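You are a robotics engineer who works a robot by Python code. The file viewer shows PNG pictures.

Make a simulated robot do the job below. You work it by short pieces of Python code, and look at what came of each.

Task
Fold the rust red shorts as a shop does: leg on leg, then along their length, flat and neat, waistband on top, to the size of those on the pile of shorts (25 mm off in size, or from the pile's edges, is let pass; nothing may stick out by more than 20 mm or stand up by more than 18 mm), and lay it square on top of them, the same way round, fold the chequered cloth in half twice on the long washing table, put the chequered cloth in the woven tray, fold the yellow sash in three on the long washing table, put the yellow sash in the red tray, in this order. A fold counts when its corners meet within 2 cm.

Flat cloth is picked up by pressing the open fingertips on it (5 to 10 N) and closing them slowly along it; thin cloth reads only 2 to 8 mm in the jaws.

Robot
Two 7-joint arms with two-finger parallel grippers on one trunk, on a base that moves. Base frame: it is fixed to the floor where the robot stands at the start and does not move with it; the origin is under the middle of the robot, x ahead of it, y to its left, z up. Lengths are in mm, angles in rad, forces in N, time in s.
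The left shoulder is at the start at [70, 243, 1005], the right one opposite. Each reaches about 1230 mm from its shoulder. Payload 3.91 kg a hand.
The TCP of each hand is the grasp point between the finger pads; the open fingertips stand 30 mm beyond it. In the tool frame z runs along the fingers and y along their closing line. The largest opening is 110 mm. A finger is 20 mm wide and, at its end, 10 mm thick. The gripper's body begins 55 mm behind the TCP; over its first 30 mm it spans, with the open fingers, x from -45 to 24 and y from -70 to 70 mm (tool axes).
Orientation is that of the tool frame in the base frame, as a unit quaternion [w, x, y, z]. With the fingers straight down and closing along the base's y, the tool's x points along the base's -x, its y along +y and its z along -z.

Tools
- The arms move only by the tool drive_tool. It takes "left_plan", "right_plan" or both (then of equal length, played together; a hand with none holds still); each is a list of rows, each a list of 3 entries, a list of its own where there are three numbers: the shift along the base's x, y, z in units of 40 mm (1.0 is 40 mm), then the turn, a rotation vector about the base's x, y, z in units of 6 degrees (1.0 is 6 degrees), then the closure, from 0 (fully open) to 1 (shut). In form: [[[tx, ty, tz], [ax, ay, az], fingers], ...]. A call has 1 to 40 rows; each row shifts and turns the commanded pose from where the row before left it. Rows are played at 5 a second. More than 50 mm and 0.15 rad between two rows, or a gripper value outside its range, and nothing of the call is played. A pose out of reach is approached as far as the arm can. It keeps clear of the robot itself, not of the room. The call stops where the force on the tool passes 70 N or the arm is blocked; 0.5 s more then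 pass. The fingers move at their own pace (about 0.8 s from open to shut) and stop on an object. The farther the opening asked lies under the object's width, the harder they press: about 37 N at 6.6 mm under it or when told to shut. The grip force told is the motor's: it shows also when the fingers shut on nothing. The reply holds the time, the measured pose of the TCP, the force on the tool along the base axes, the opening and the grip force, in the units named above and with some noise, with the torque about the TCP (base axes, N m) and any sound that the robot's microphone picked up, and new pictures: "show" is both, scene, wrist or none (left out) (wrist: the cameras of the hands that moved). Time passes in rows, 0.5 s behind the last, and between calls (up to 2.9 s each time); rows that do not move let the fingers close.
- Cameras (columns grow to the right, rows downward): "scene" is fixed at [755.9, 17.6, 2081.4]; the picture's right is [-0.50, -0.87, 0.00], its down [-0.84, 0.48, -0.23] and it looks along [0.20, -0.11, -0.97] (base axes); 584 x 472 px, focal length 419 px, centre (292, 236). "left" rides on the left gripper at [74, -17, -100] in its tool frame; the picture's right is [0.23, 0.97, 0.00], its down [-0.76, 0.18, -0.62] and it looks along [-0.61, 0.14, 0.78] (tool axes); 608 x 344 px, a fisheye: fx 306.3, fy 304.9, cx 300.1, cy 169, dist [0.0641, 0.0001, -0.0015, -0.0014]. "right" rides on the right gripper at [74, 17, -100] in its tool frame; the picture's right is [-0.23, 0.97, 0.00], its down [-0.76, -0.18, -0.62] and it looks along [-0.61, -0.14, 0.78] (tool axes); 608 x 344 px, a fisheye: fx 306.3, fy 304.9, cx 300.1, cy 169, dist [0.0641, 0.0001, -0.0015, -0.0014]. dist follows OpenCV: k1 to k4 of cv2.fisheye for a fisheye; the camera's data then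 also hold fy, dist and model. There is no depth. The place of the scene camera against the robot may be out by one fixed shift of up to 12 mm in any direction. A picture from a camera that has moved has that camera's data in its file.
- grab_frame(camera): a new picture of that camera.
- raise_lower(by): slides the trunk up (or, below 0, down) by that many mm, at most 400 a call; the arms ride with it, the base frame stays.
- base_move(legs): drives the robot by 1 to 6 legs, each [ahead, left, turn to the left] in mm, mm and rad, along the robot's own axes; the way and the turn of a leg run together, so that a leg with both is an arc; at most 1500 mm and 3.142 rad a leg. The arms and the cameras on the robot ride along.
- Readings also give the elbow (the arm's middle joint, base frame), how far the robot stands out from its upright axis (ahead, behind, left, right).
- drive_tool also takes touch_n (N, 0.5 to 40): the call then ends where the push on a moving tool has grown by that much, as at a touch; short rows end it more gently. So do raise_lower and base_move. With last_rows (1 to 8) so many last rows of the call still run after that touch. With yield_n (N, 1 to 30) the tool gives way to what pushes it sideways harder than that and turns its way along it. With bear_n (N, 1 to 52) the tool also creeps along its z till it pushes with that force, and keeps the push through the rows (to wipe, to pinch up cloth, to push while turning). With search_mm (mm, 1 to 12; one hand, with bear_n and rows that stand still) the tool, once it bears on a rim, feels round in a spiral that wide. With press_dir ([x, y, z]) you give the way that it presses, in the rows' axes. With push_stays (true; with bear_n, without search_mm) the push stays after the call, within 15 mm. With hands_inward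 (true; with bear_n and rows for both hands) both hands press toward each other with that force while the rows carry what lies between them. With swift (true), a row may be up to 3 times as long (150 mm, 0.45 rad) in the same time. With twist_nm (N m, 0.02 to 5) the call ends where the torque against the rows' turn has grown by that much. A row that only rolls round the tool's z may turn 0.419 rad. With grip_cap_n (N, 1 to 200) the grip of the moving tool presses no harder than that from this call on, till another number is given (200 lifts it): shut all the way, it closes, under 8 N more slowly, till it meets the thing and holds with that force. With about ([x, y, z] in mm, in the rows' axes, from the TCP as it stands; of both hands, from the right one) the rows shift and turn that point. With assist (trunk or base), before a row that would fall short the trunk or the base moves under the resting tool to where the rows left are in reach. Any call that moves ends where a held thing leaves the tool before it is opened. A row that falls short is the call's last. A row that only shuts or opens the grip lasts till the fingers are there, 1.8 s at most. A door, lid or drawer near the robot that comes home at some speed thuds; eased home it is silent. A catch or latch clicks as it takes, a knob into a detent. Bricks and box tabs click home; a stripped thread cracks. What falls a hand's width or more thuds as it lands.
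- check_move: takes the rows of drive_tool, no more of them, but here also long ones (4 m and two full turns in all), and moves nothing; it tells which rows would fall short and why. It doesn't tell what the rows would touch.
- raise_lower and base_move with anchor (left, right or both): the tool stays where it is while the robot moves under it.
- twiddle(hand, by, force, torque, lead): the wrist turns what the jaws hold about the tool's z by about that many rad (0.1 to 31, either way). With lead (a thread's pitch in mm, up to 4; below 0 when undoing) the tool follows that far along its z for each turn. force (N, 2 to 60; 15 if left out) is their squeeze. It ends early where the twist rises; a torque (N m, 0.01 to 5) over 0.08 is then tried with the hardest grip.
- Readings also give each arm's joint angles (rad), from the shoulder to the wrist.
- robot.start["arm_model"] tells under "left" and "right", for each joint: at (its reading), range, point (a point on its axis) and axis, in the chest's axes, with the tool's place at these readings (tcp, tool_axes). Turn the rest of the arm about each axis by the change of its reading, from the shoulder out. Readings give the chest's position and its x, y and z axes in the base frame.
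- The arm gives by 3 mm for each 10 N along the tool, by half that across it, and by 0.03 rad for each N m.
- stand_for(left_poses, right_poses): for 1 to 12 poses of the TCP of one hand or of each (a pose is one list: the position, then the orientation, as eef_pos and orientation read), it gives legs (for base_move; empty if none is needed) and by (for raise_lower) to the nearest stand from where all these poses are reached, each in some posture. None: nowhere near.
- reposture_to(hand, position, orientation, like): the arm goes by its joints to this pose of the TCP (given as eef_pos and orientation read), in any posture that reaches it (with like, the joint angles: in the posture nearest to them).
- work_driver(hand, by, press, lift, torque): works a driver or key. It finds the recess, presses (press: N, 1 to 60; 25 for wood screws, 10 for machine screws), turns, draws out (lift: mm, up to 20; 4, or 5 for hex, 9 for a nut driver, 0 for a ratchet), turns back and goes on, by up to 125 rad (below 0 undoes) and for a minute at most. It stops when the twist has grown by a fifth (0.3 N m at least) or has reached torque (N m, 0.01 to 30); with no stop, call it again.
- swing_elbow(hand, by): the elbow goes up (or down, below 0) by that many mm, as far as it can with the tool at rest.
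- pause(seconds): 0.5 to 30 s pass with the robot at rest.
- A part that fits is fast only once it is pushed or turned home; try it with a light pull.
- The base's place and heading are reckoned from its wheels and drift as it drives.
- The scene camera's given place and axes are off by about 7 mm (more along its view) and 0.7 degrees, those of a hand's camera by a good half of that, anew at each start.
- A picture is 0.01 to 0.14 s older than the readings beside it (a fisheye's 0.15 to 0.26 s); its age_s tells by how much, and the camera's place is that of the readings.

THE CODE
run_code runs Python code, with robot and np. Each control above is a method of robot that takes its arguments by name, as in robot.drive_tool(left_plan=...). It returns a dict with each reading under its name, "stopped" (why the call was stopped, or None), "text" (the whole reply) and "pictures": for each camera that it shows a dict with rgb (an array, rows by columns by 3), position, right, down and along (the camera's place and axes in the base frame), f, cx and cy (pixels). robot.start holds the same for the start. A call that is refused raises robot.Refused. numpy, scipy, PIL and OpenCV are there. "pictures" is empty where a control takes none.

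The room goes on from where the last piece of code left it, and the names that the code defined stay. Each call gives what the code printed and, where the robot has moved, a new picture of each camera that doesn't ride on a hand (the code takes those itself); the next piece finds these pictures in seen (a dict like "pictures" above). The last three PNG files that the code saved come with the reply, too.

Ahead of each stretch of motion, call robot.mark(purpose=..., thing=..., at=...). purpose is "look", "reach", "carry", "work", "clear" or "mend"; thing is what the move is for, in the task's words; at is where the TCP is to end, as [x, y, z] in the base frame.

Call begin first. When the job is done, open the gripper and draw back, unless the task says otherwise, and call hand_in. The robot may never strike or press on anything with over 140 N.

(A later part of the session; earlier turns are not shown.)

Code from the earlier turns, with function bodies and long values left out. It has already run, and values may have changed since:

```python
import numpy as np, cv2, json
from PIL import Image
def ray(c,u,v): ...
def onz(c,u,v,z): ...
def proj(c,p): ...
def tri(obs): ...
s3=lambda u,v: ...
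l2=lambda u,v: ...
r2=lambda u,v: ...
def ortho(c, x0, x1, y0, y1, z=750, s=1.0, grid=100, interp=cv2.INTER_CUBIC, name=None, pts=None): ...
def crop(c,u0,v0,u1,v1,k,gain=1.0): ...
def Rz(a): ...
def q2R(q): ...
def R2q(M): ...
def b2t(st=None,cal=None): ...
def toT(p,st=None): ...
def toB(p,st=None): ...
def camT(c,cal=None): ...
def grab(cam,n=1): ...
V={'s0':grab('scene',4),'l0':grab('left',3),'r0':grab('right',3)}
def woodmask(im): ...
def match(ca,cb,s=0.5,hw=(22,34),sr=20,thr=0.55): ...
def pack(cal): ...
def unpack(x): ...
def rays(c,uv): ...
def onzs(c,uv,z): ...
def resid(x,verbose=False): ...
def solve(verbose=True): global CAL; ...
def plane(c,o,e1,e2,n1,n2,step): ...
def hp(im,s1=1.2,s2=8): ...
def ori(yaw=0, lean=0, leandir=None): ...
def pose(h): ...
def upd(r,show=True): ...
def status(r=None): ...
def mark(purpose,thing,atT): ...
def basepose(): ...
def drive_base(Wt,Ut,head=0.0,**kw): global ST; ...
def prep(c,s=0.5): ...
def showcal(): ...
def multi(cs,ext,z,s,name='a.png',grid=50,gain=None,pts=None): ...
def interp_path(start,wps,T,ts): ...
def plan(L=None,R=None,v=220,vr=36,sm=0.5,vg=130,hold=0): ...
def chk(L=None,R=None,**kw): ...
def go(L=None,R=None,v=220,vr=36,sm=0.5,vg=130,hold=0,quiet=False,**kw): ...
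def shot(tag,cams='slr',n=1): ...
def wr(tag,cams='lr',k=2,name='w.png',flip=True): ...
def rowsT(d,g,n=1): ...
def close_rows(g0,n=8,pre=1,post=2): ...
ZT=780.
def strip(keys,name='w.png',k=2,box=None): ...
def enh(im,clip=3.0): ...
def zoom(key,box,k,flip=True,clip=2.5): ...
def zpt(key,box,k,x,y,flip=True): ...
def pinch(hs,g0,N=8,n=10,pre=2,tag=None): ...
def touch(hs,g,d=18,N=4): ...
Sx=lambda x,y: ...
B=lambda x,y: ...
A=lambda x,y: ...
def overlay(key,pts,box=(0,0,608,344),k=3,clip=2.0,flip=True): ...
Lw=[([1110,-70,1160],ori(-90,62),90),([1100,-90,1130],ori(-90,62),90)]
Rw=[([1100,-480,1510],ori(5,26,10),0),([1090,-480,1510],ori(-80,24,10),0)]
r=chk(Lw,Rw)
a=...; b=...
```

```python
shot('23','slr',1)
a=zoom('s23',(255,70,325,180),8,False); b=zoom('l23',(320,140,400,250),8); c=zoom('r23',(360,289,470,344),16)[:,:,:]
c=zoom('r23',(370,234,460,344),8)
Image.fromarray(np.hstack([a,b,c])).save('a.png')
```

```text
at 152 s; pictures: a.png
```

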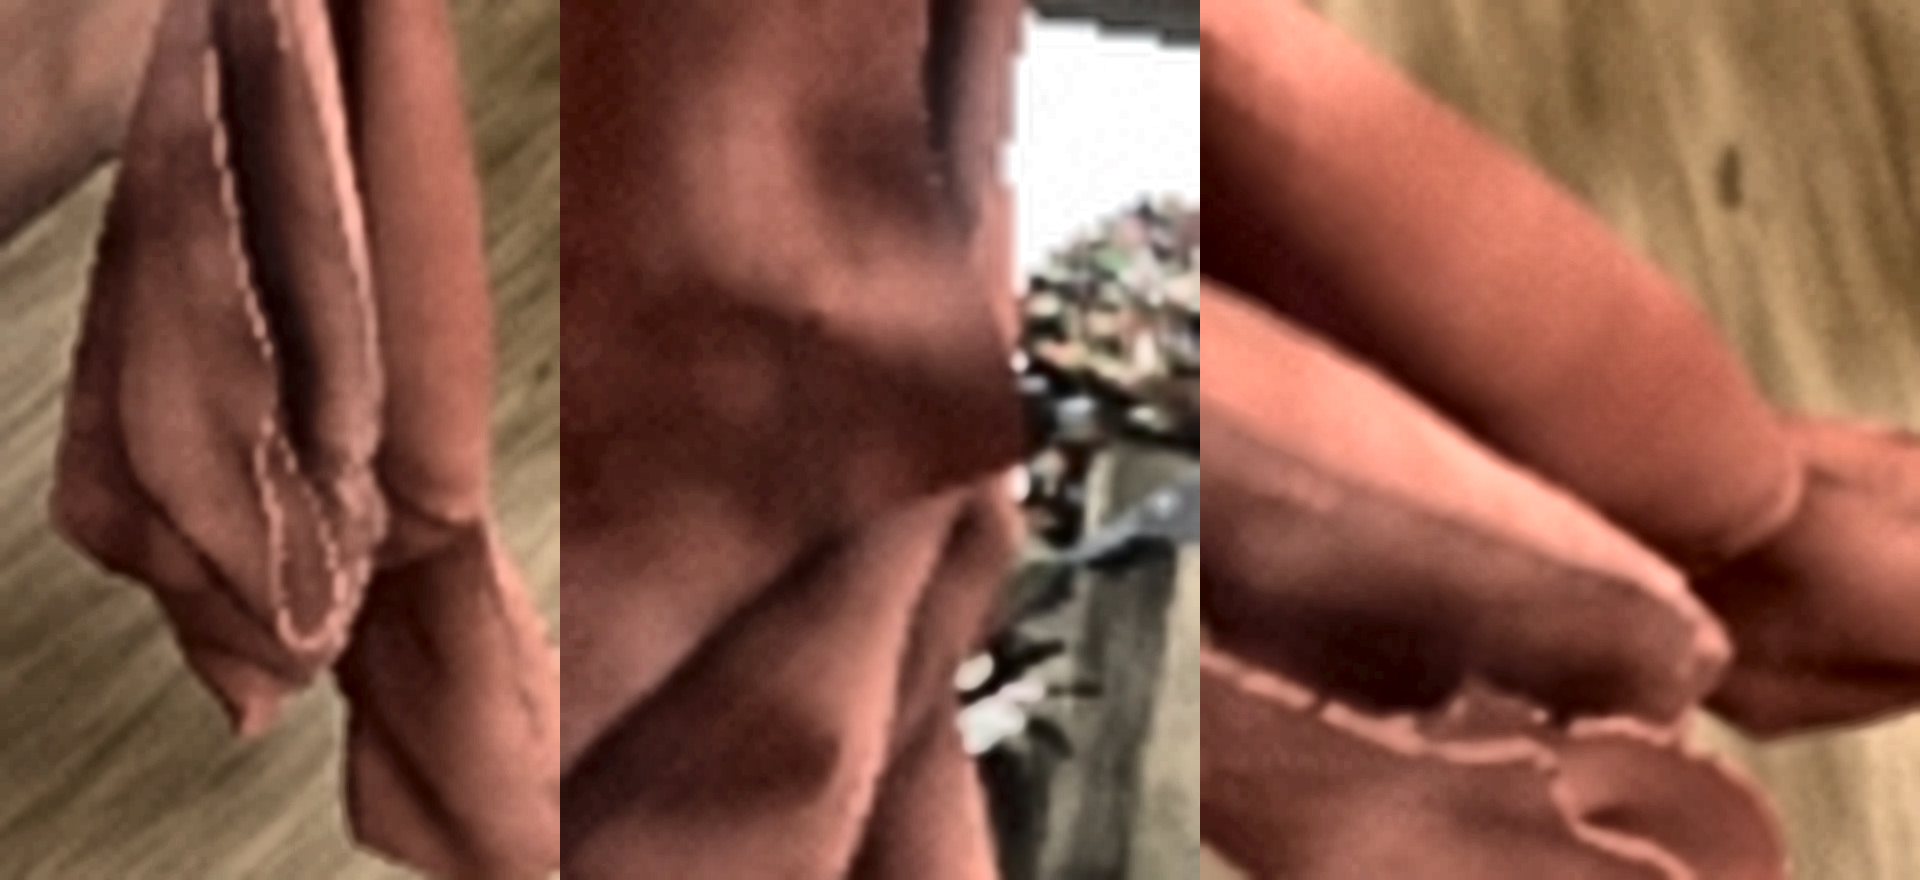

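```python
Sx=lambda x,y:zpt('s23',(255,70),8,x,y,False); A=lambda x,y:zpt('l23',(320,140),8,x-560,y)
p,e=tri([Sx(305,648),A(1020,450)]); print(p,e)
h=pose('right')[0]+30*pose('right')[1][:,2]
pe=h+Rz(np.deg2rad(-26))@(p-h); print(pe)
Q=ori(-48,70)
Lw=[(pe+[0,0,40]-170*Q[:,2],Q,70)]; Rw=[([1090,-480,1510],ori(-106,24,10),0)]
r=chk(Lw,Rw)
if 'every row' in r['text']:
    mark('reach','rust red shorts',pe)
    go(Lw,Rw,v=150,vr=25,sm=1.0,hold=8); shot('24','slr',1)
    a=zoom('s24',(215,0,345,224),5,False); b=zoom('l24',(190,110,440,334),5)
    Image.fromarray(np.hstack([a,b])).save('a.png')
```

```text
[1034.6 -424.8 1176.8] [np.float64(5.6), np.float64(5.6)]
[1064.4 -400.4 1176.8]
check 9 rows: every row is in reach
  > left joints allow a turn about the tool's z of: [3.665, -2.618]
  > right joints allow a turn about the tool's z of: [0.0, -5.934]
L [ 956.2 -279.4 1274.6] z [0.63, -0.7, -0.34] y [0.74, 0.67, 0.0] F [ 0.6 -0.   0.4] open 70.1 grip 0.1 elb [ 607.  285. 1227.] q [1.46, 1.23, -1.16, 2.38, 1.22, -0.67, 0.56]
R [1090.1 -480.9 1508.5] z [0.4, 0.06, -0.91] y [0.88, -0.29, 0.37] F [ 0.2 -0.5 -2.7] open 3.0 grip 37.1 elb [ 813. -908. 1473.] q [2.04, 0.46, -1.34, 1.55, 1.65, -1.76, 2.96]
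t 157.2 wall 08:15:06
at 158 s; pictures: scene, a.png
```

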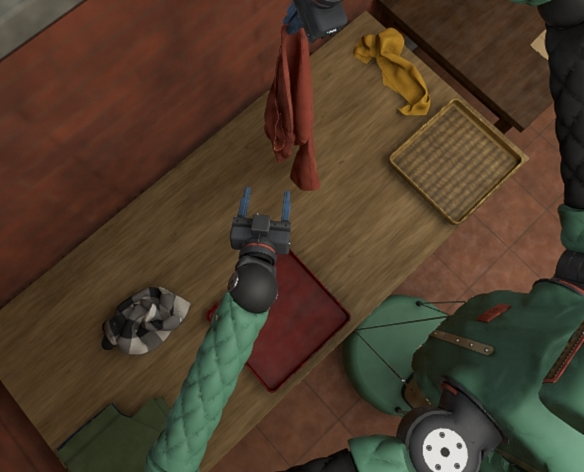

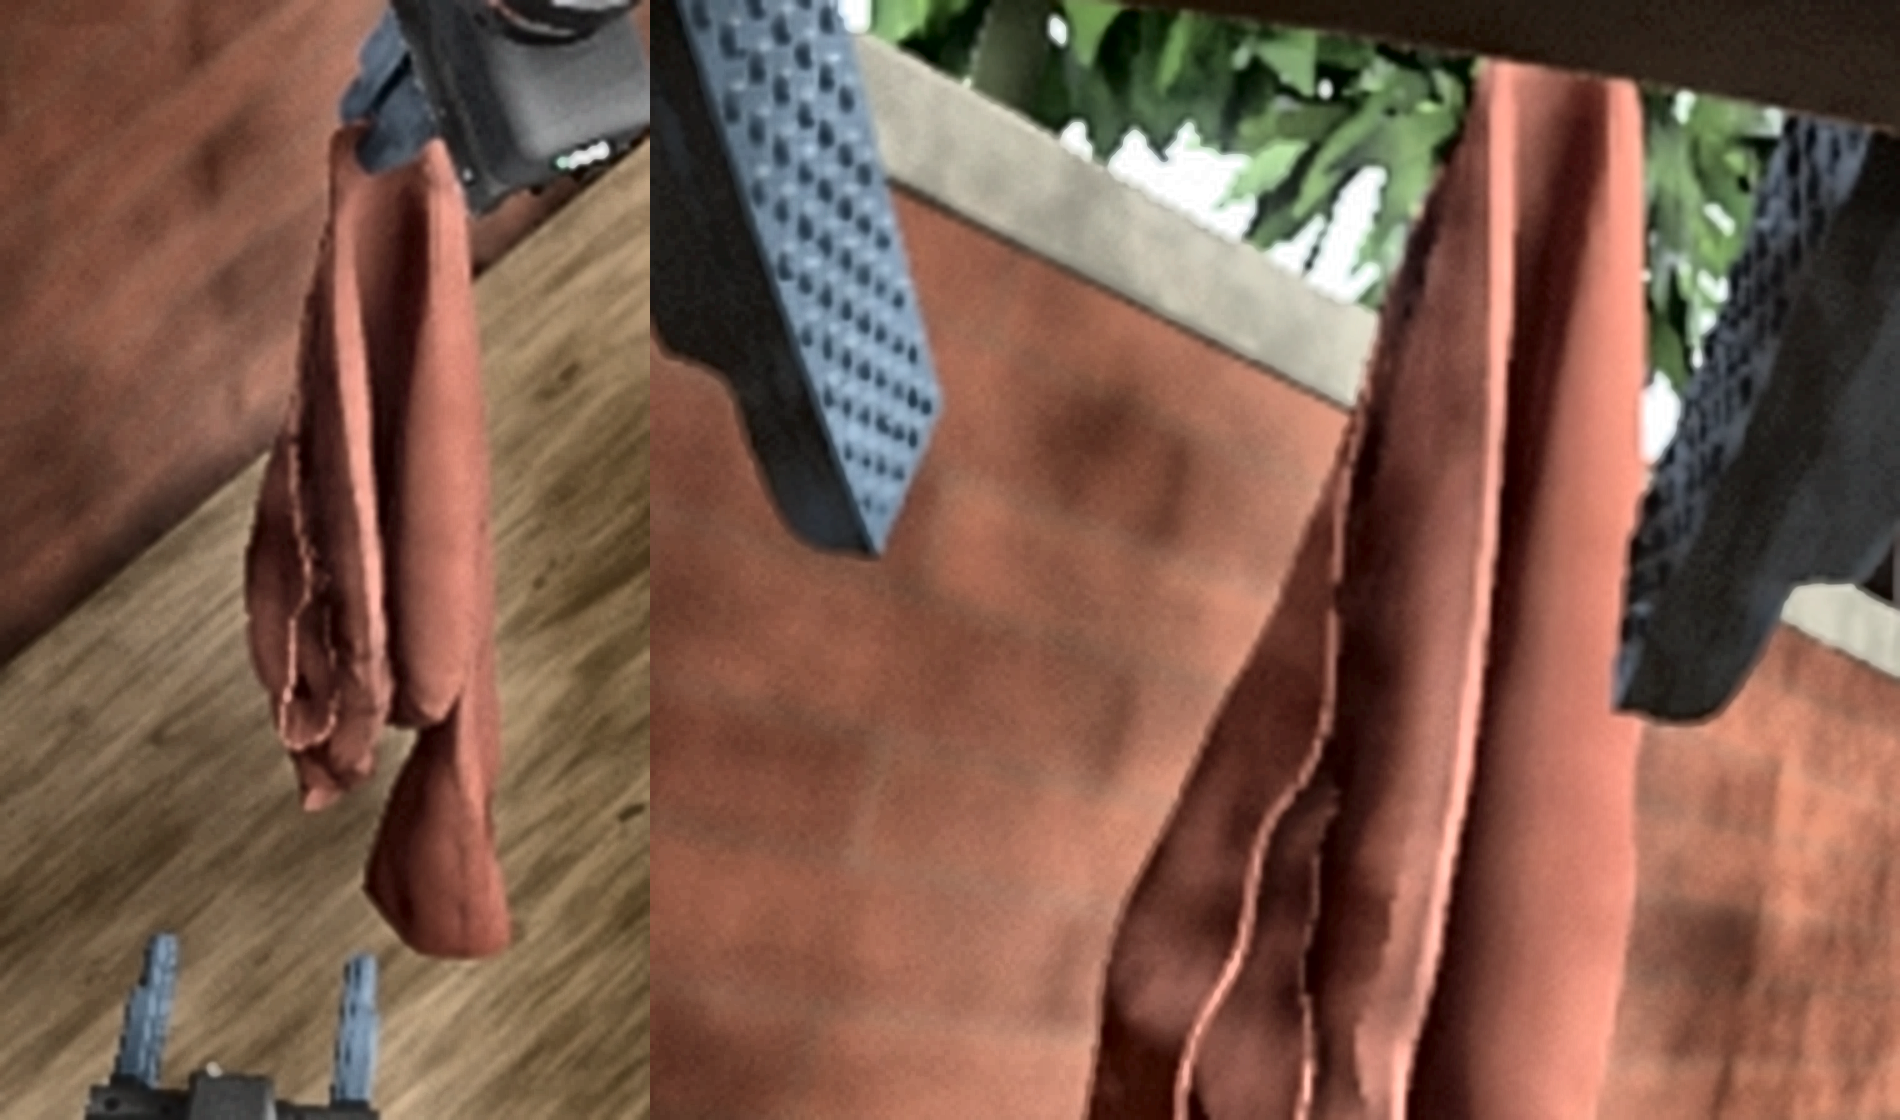

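```python
c,u,v=zpt('s24',(215,0),5,305,748,False)
print([onz(c,u,v,z) for z in (1120,1140,1160,1180)])
pe=onz(c,u,v,1150); Q=ori(-45,74)
go(L=[(pe+[0,0,18]-120*Q[:,2],Q,64)],v=120,hold=5)
shot('25','sl',1)
a=zoom('s25',(250,90,330,190),8,False); b=zoom('l25',(220,144,420,344),4)
Image.fromarray(np.hstack([a,b])).save('a.png')
```

```text
[array([1078.3, -412.9, 1120. ]), array([1071.1, -407.3, 1140. ]), array([1064. , -401.7, 1160. ]), array([1056.8, -396.2, 1180. ])]
  > left joints allow a turn about the tool's z of: [5.236, -3.316]
L [ 986.6 -324.5 1202.4] z [0.68, -0.68, -0.28] y [0.7, 0.71, -0.0] F [ 0.1 -0.   0.2] open 64.1 grip 0.0 elb [ 656.  255. 1171.] q [1.27, 1.11, -1.18, 2.38, 0.76, -0.66, 0.83]
R [1090.1 -481.  1508.5] z [0.4, 0.06, -0.91] y [0.88, -0.29, 0.37] F [ 0.6  1.1 -1.7] open 3.0 grip 37.5 elb [ 815. -907. 1474.] q [2.04, 0.46, -1.34, 1.55, 1.64, -1.76, 2.96]
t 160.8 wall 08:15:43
at 161 s; pictures: scene, a.png
```

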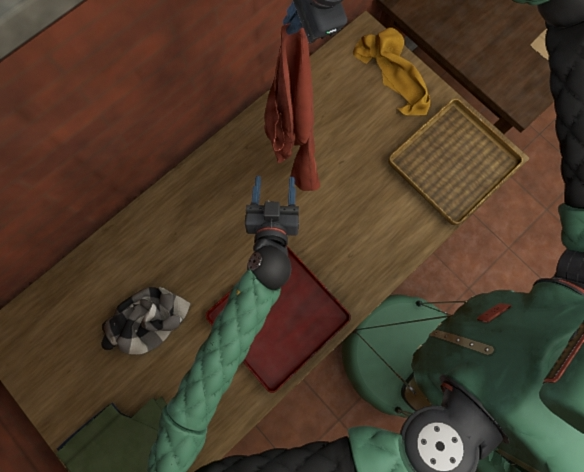

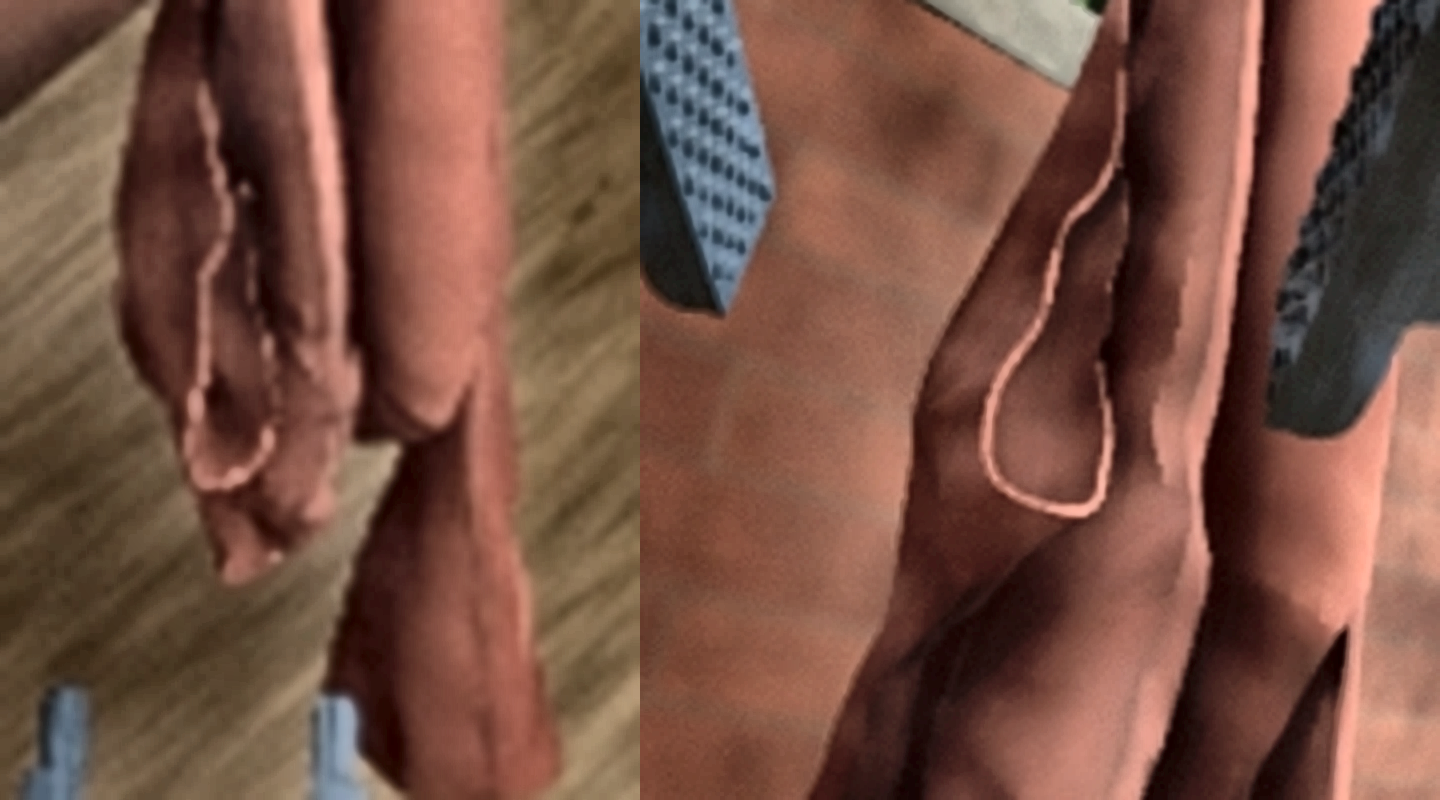

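```python
shot('26','sl',1)
print(np.abs(V['l26']['rgb'].astype(int)-V['l25']['rgb']).mean())
Sx=lambda x,y:zpt('s25',(250,90),8,x,y,False); A=lambda x,y:zpt('l25',(220,144),4,x-640,y)
for n,s,a in [('bottom',(222,488),(1040,509)),('left',(190,440),(985,440)),('right',(270,430),(1108,430)),('seam?',(250,475),(1088,513)),('neck',(230,215),(1115,170)),('ridge',(350,385),(1203,560))]:
    p,e=tri([Sx(*s),A(*a)]); Q=pose('left')[1]; print(n,p,e[0],'tool',Q.T@(p-pose('left')[0]))
a=zoom('s26',(250,90,330,190),8,False); b=zoom('l26',(220,144,420,344),4)
Image.fromarray(np.hstack([a,b])).save('a.png')
```

```text
13.88326671511628
bottom [1051.5 -399.  1176.9] 1.7 tool [ -3.   -7.2 101.8]
left [1066.1 -397.7 1187.8] 0.1 tool [-16.2   4.  107.8]
right [1051.1 -414.2 1194.4] 0.8 tool [-22.7 -18.3 106.9]
seam? [1048.5 -407.3 1178.2] 1.9 tool [ -5.3 -15.2 105. ]
neck [1081.5 -429.6 1257.1] 0.1 tool [-92.   -8.2 120.5]
ridge [1051.9 -447.2 1175.8] 0.0 tool [-11.4 -41.1 134.9]
at 161 s; pictures: a.png
```

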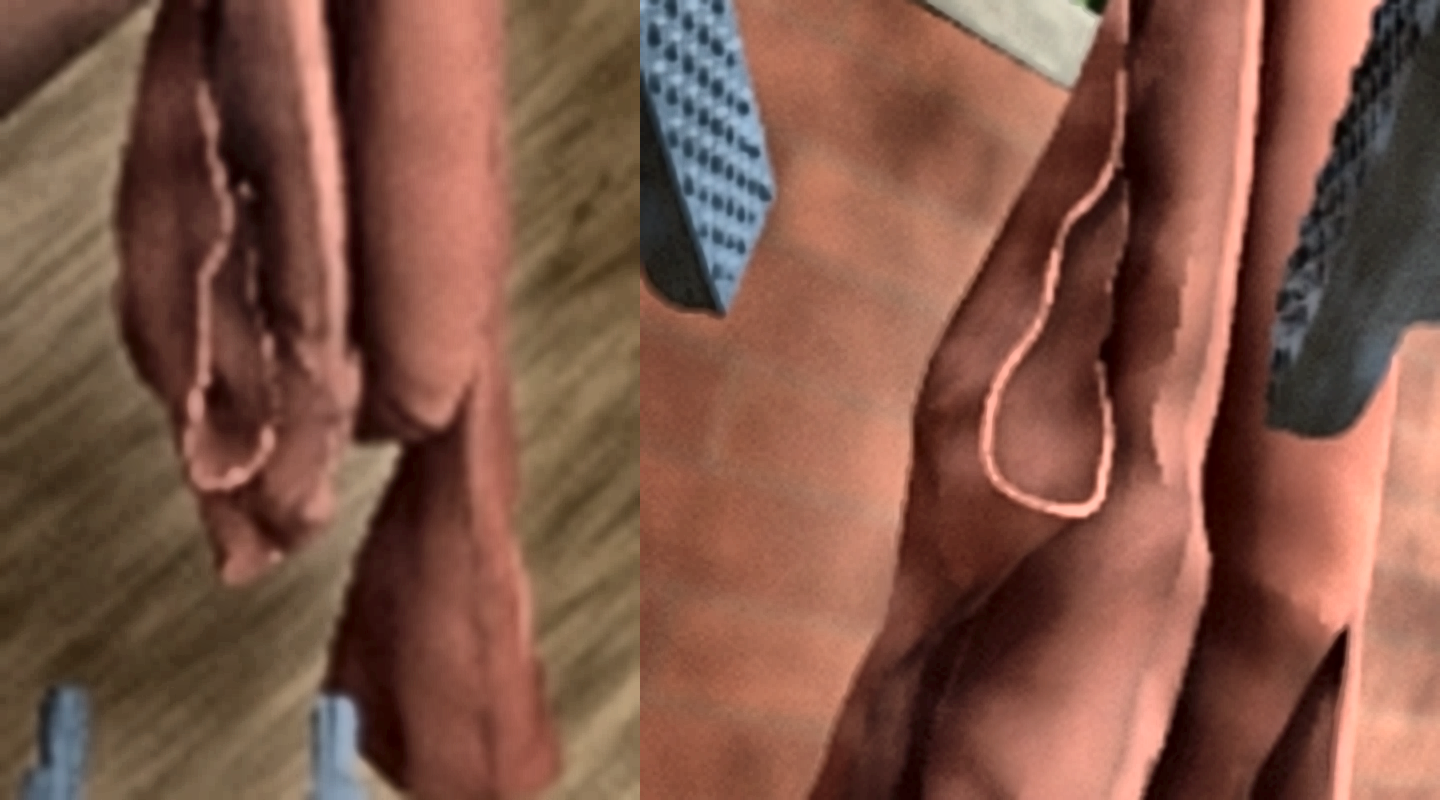

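```python
p,Q=pose('left'); G1=p+Q@np.array([-20,-6,102]); Q2=ori(-38,76)
print(G1)
go(L=[(G1-45*Q2[:,2],Q2,50),(G1,Q2,50)],v=[100,60],sm=.4,quiet=True)
shot('27','l',1); Image.fromarray(zoom('l27',(160,100,460,344),4)).save('a.png'); status()
```

```text
[1055.9 -401.6 1193.1]
L [1055.3 -401.9 1192. ] z [0.77, -0.6, -0.24] y [0.62, 0.79, 0.01] F [0.2 0.1 0. ] open 49.9 grip 0.0 elb [ 753.  173. 1126.] q [1.23, 0.86, -1.16, 2.24, 0.51, -0.84, 0.96]
R [1090.1 -480.9 1508.4] z [0.4, 0.06, -0.91] y [0.88, -0.29, 0.37] F [ 1.   0.5 -2. ] open 3.0 grip 36.9 elb [ 815. -907. 1470.] q [2.04, 0.45, -1.34, 1.56, 1.64, -1.76, 2.96]
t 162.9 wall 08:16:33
at 164 s; pictures: scene, a.png
```

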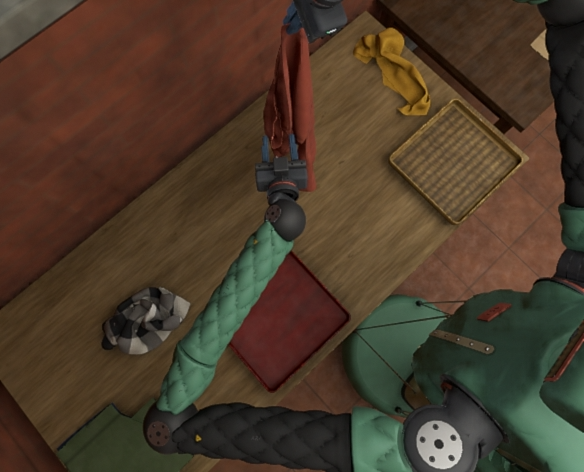

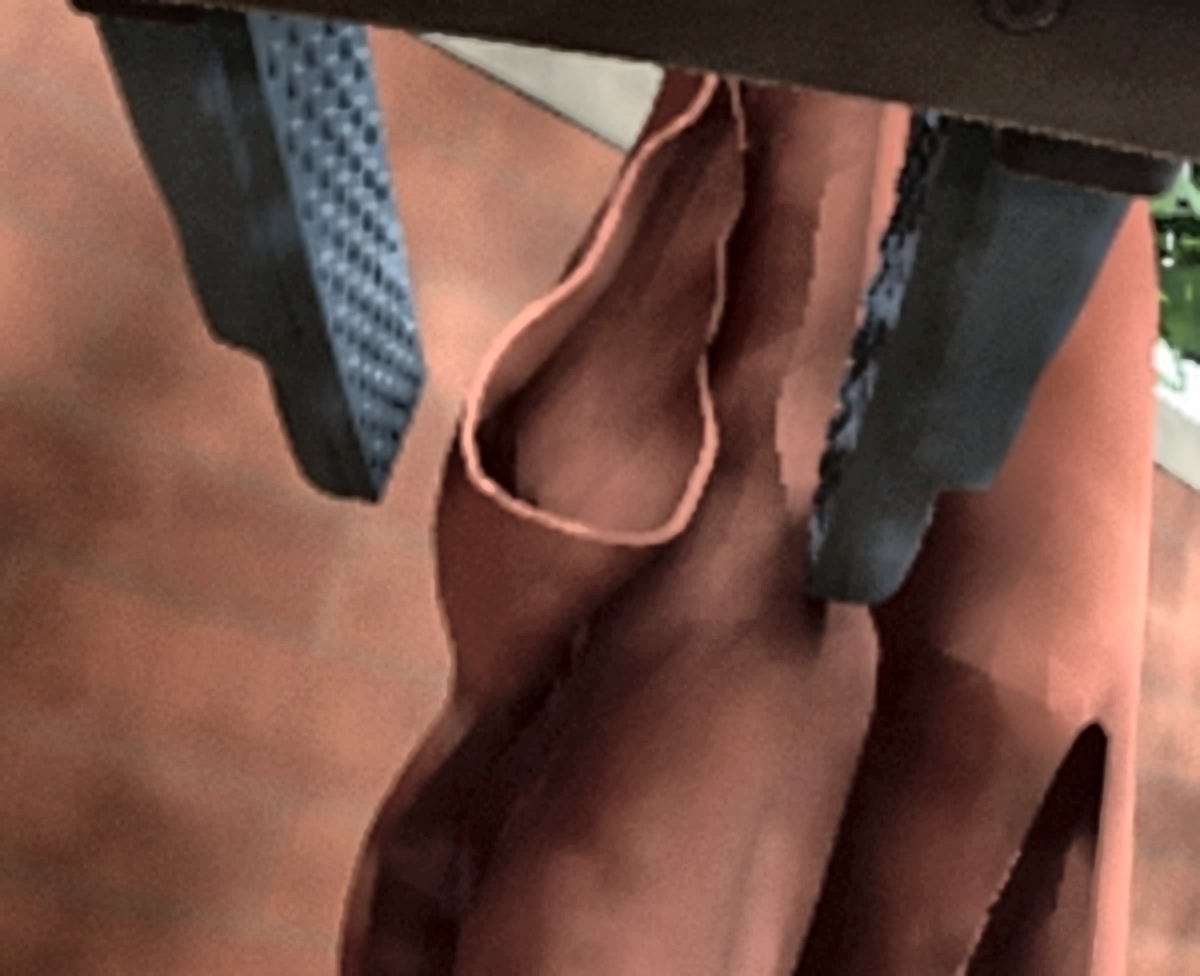

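```python
A=lambda x,y:zpt('l25',(220,144),4,x-640,y); B=lambda x,y:zpt('l27',(160,100),4,x,y)
p,Q=pose('left')
for a,b in [((1088,513),(665,540)),((985,440),(467,440)),((1108,430),(712,440))]:
    q,e=tri([A(*a),B(*b)]); print(Q.T@(q-p),e[0])
go(L=[(None,None,0)],vg=70,sm=.2)
shot('28','l',1); Image.fromarray(zoom('l28',(160,100,460,344),3)).save('a.png')
```

```text
[  8.4 -11.8  20.3] 1.2
[ 1.7 11.3 15.8] 2.8
[-16.5 -14.4  37.3] 1.4
  > left joints allow a turn about the tool's z of: [5.411, -3.316]
L [1055.  -402.1 1192.9] z [0.76, -0.6, -0.24] y [0.62, 0.79, 0.0] F [ 0.2 -0.3 -0.5] open 2.8 grip 11.2 elb [ 753.  172. 1120.] q [1.23, 0.86, -1.16, 2.25, 0.51, -0.84, 0.96]
R [1090.1 -481.  1508.4] z [0.4, 0.06, -0.91] y [0.88, -0.29, 0.37] F [-0.1 -0.1 -2.7] open 3.0 grip 37.3 elb [ 815. -907. 1470.] q [2.04, 0.46, -1.34, 1.55, 1.64, -1.76, 2.96]
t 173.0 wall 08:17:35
at 173 s; pictures: scene, a.png
```

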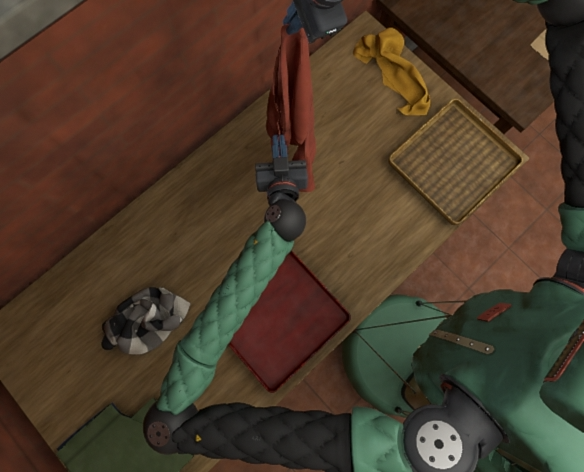

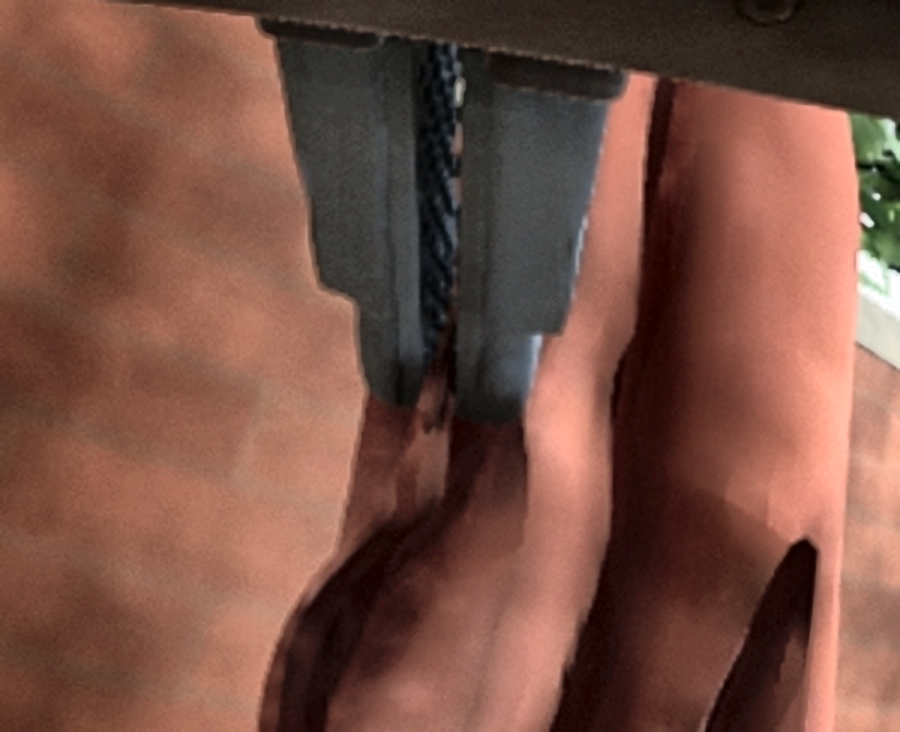

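```python
def T_(tip,Q,g=0): return (np.array(tip,float)-30*Q[:,2],Q,g)
def tip(h): p,Q=pose(h); return p+30*Q[:,2]
Lw=[T_([1088,-385,1240],ori(-55,55,-45)),T_([1100,-350,1330],ori(-75,32,-25)),T_([1100,-338,1400],ori(-90,20,0))]
Rw=[T_([1102,-530,1470],ori(-40,24,5)),T_([1100,-600,1440],ori(25,22,0)),T_([1100,-662,1400],ori(90,20,0))]
r=chk(Lw,Rw)
if 'every row' in r['text']:
    mark('work','rust red shorts',Lw[-1][0])
    go(Lw,Rw,v=150,vr=40,sm=.6,hold=4); shot('29','slr',1); wr('29','lr',k=1)
    Image.fromarray(zoom('s29',(200,0,420,230),5,False)).save('a.png')
```

```text
check 30 rows: every row is in reach
  > left joints allow a turn about the tool's z of: [2.443, -3.491]
  > right joints allow a turn about the tool's z of: [3.665, -2.269]
L [1089.7 -337.6 1429.3] z [0.34, -0.0, -0.94] y [0.94, -0.0, 0.34] F [ 0.3 -0.6 -0.8] open 3.0 grip 11.6 elb [ 803.   79. 1432.] q [2.0, 0.65, -1.41, 1.7, 1.65, -1.77, -0.48]
R [1089.3 -662.  1428. ] z [0.34, 0.0, -0.94] y [-0.94, 0.0, -0.34] F [-0.2  0.5 -1.2] open 3.0 grip 36.8 elb [  756. -1040.  1407.] q [1.97, 0.74, -1.37, 1.71, 1.63, -1.79, -0.61]
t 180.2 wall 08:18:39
at 182 s; pictures: scene, w.png, a.png
```

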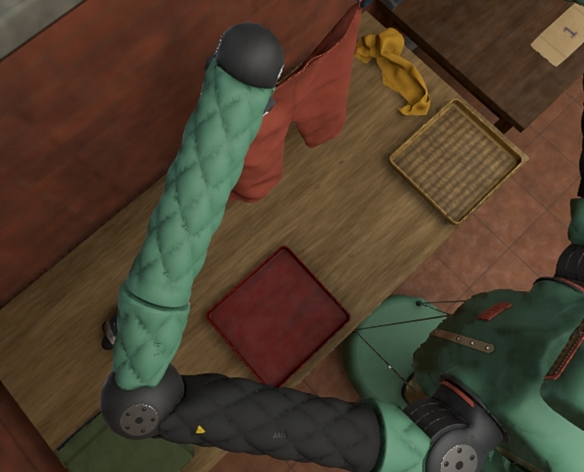

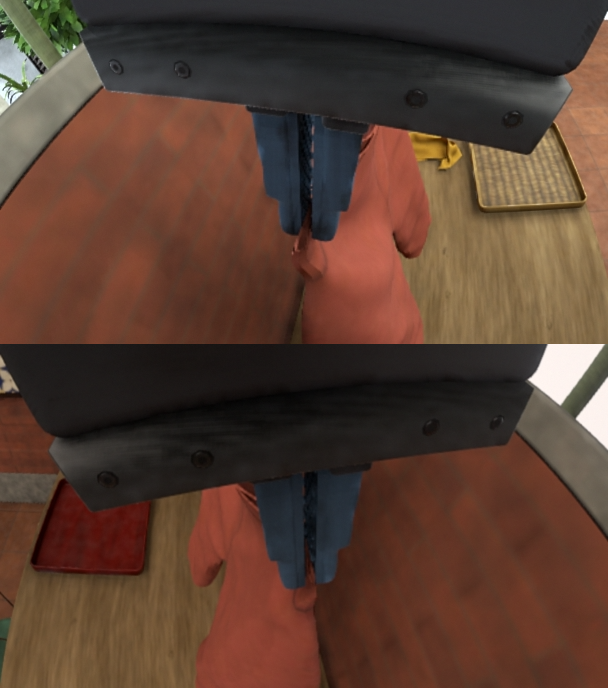

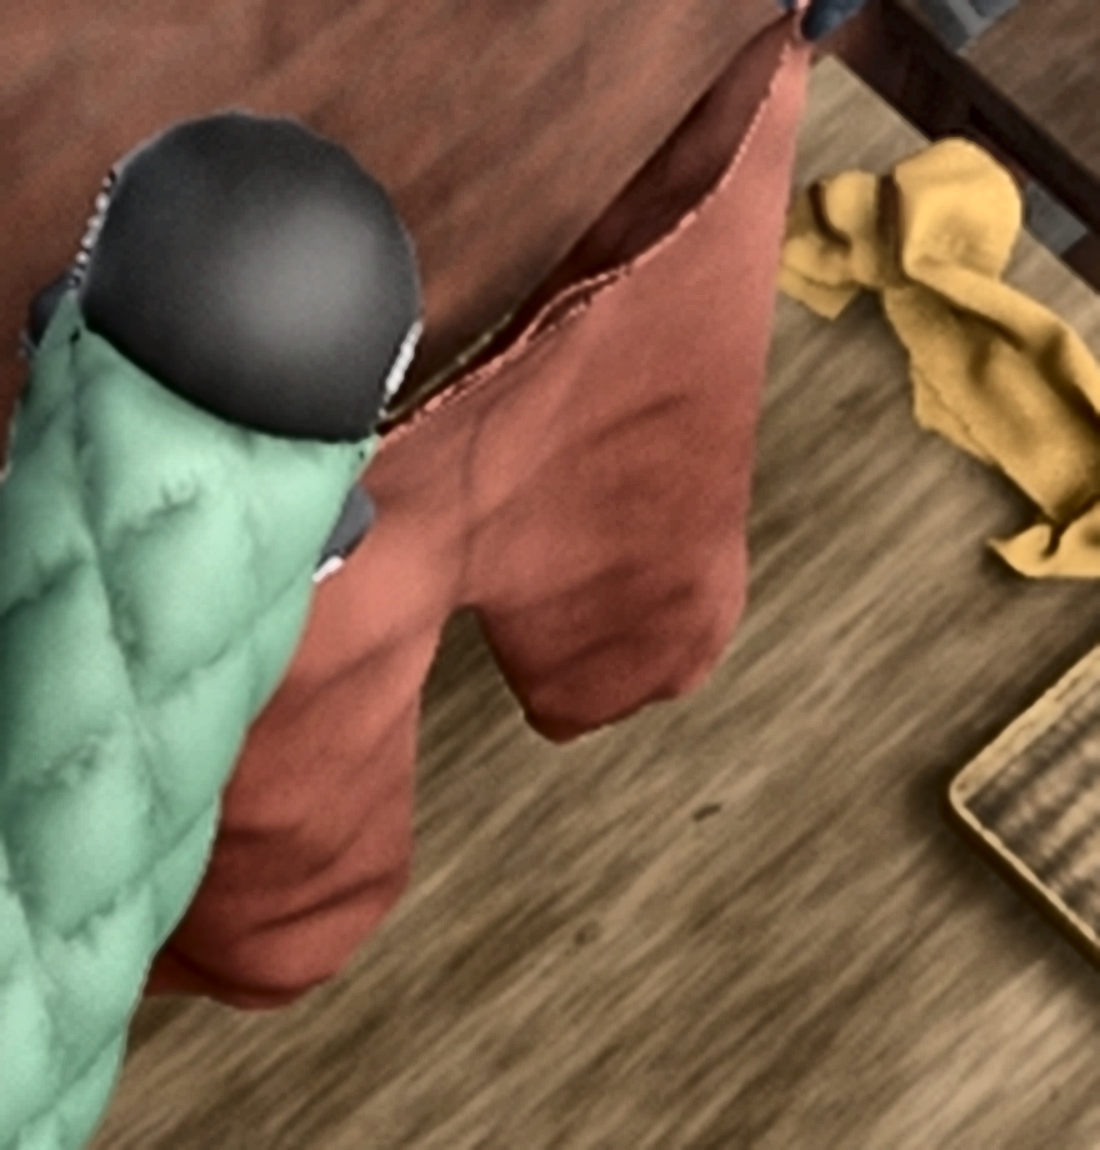

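```python
Uc=-525; hw=169
def both(W_,z,lean,Uc=Uc,hw=hw): return T_([W_,Uc+hw,z],ori(-90,lean,0)),T_([W_,Uc-hw,z],ori(90,lean,0))
pts=[both(1250,1360,24),both(1318,1290,28),both(1318,1262,28),both(1285,1215,28),both(1100,1010,34),both(930,850,40),both(868,803,42)]
Lw=[p[0] for p in pts];Rw=[p[1] for p in pts]
r=chk(Lw,Rw,v=150)
ortho(camT(V['s29']),600,1420,-1150,-150,z=ZT,s=1.2,name='o.png');
```

```text
check 34 rows: every row is in reach
at 184 s; pictures: scene, o.png
```

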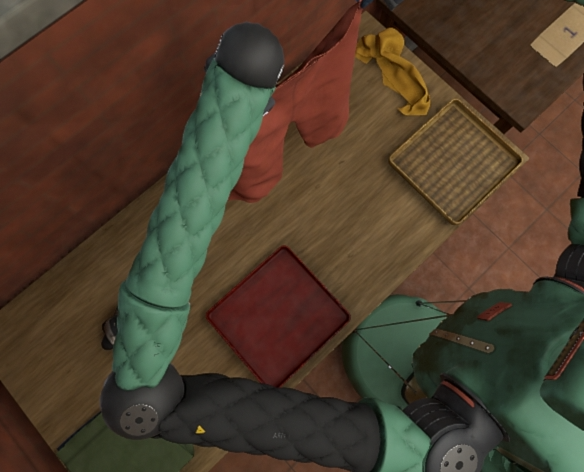

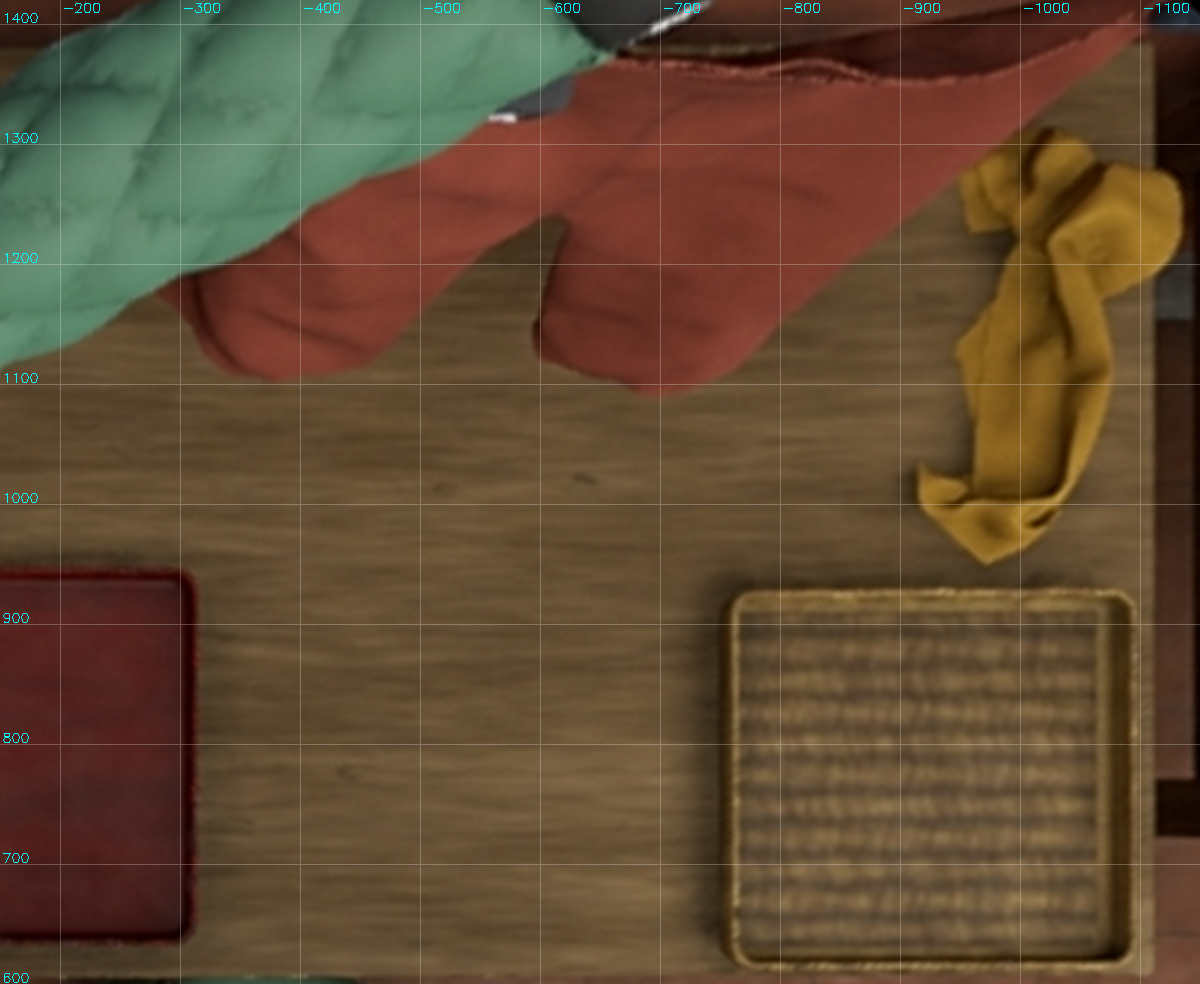

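```python
mark('work','rust red shorts',Lw[-1][0])
go(Lw[:2],Rw[:2],v=150,sm=.9,quiet=True)
shot('30','slr',1)
go(Lw[2:],Rw[2:],v=[70,120,170,170,120],sm=.5)
shot('31','slr',1); wr('31','lr',k=1)
ortho(camT(V['s31']),750,1420,-950,-100,z=ZT+5,s=1.5,name='o.png',grid=50);
```

```text
> left joints allow a turn about the tool's z of: [3.84, -4.363]
  > right joints allow a turn about the tool's z of: [4.538, -3.491]
L [ 845.8 -356.1  826.3] z [0.67, -0.0, -0.74] y [0.74, 0.0, 0.67] F [-0.1 -1.9  0.2] open 2.8 grip 11.0 elb [ 786.  124. 1093.] q [1.26, 0.74, -1.96, 2.4, 0.24, -1.56, 0.3]
R [ 847.9 -693.9  826.4] z [0.67, -0.0, -0.74] y [-0.74, -0.0, -0.67] F [ 0.4 -0.2 -0.1] open 3.0 grip 37.3 elb [  616. -1164.  1108.] q [1.13, 1.1, -1.83, 2.44, 0.17, -1.3, 0.06]
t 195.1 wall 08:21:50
at 195 s; pictures: scene, w.png, o.png
```

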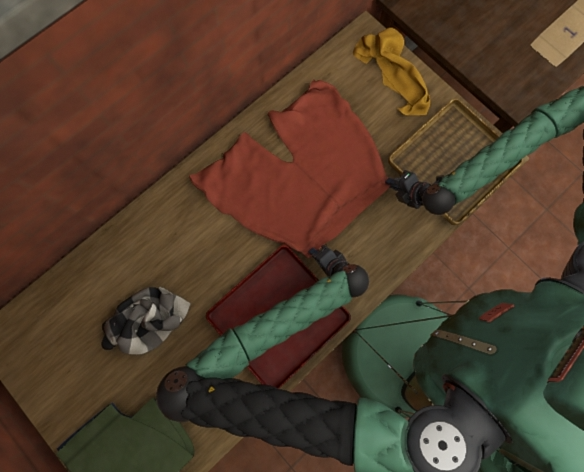

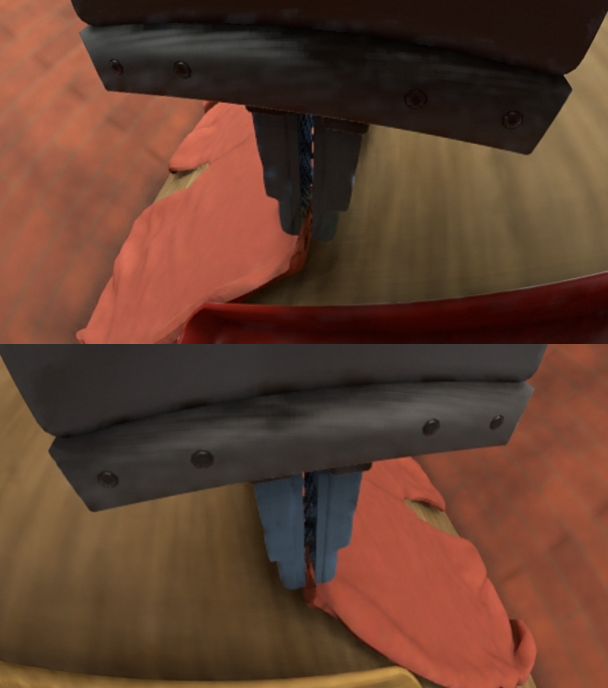

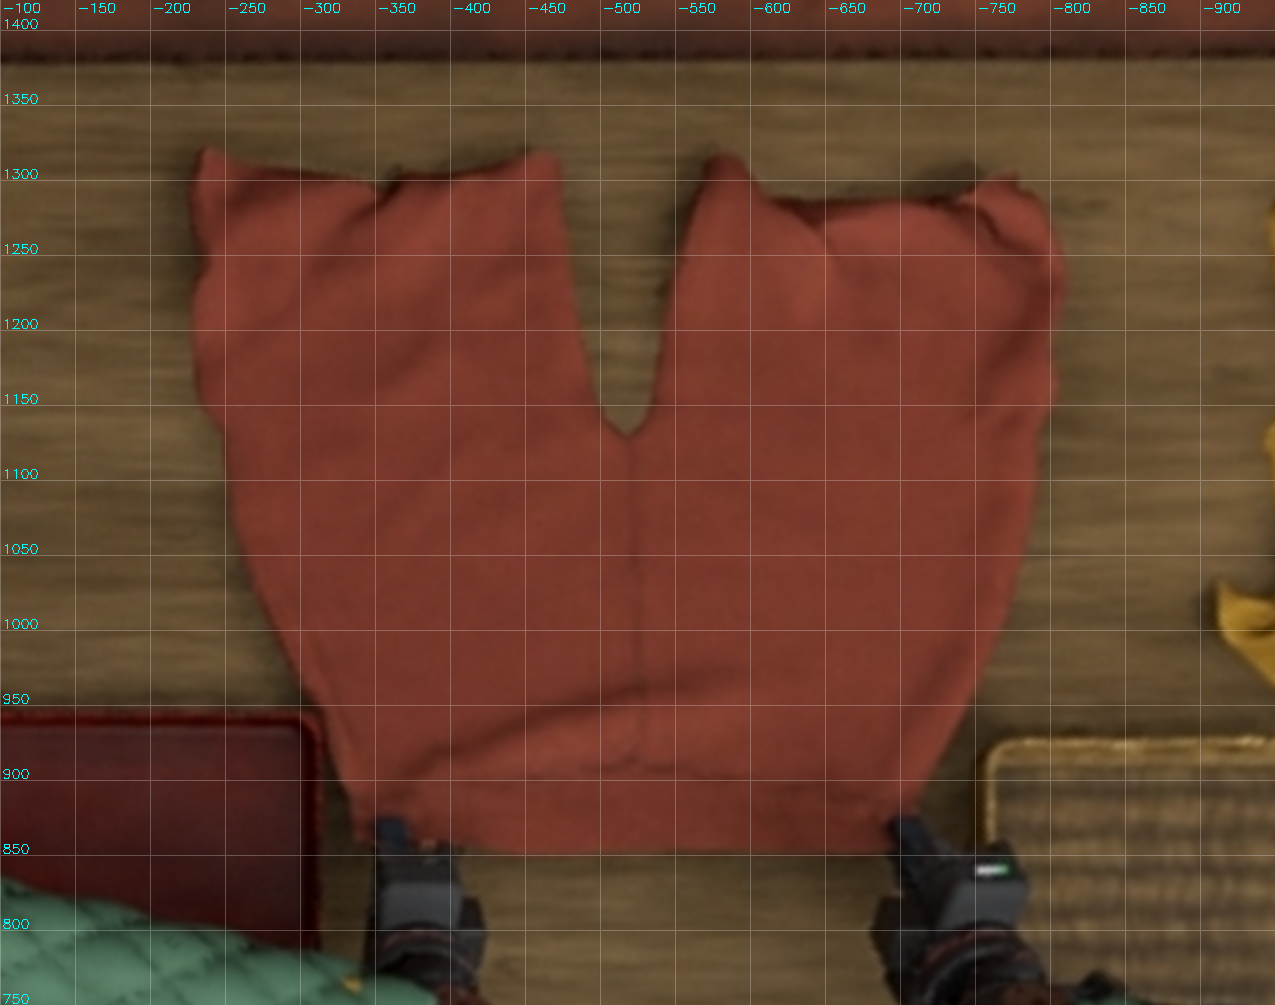

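```python
V['s31']=grab('scene',5)
im=enh(ortho(camT(V['s31']),1120,1370,-840,-190,z=ZT+5,s=3,grid=0),3)
Image.fromarray(im).save('a.png')
Image.fromarray(np.hstack([zoom('r31',(330,100,560,344),4),zoom('l31',(60,100,290,344),4)])).save('b.png')
```

```text
at 195 s; pictures: a.png, b.png
```

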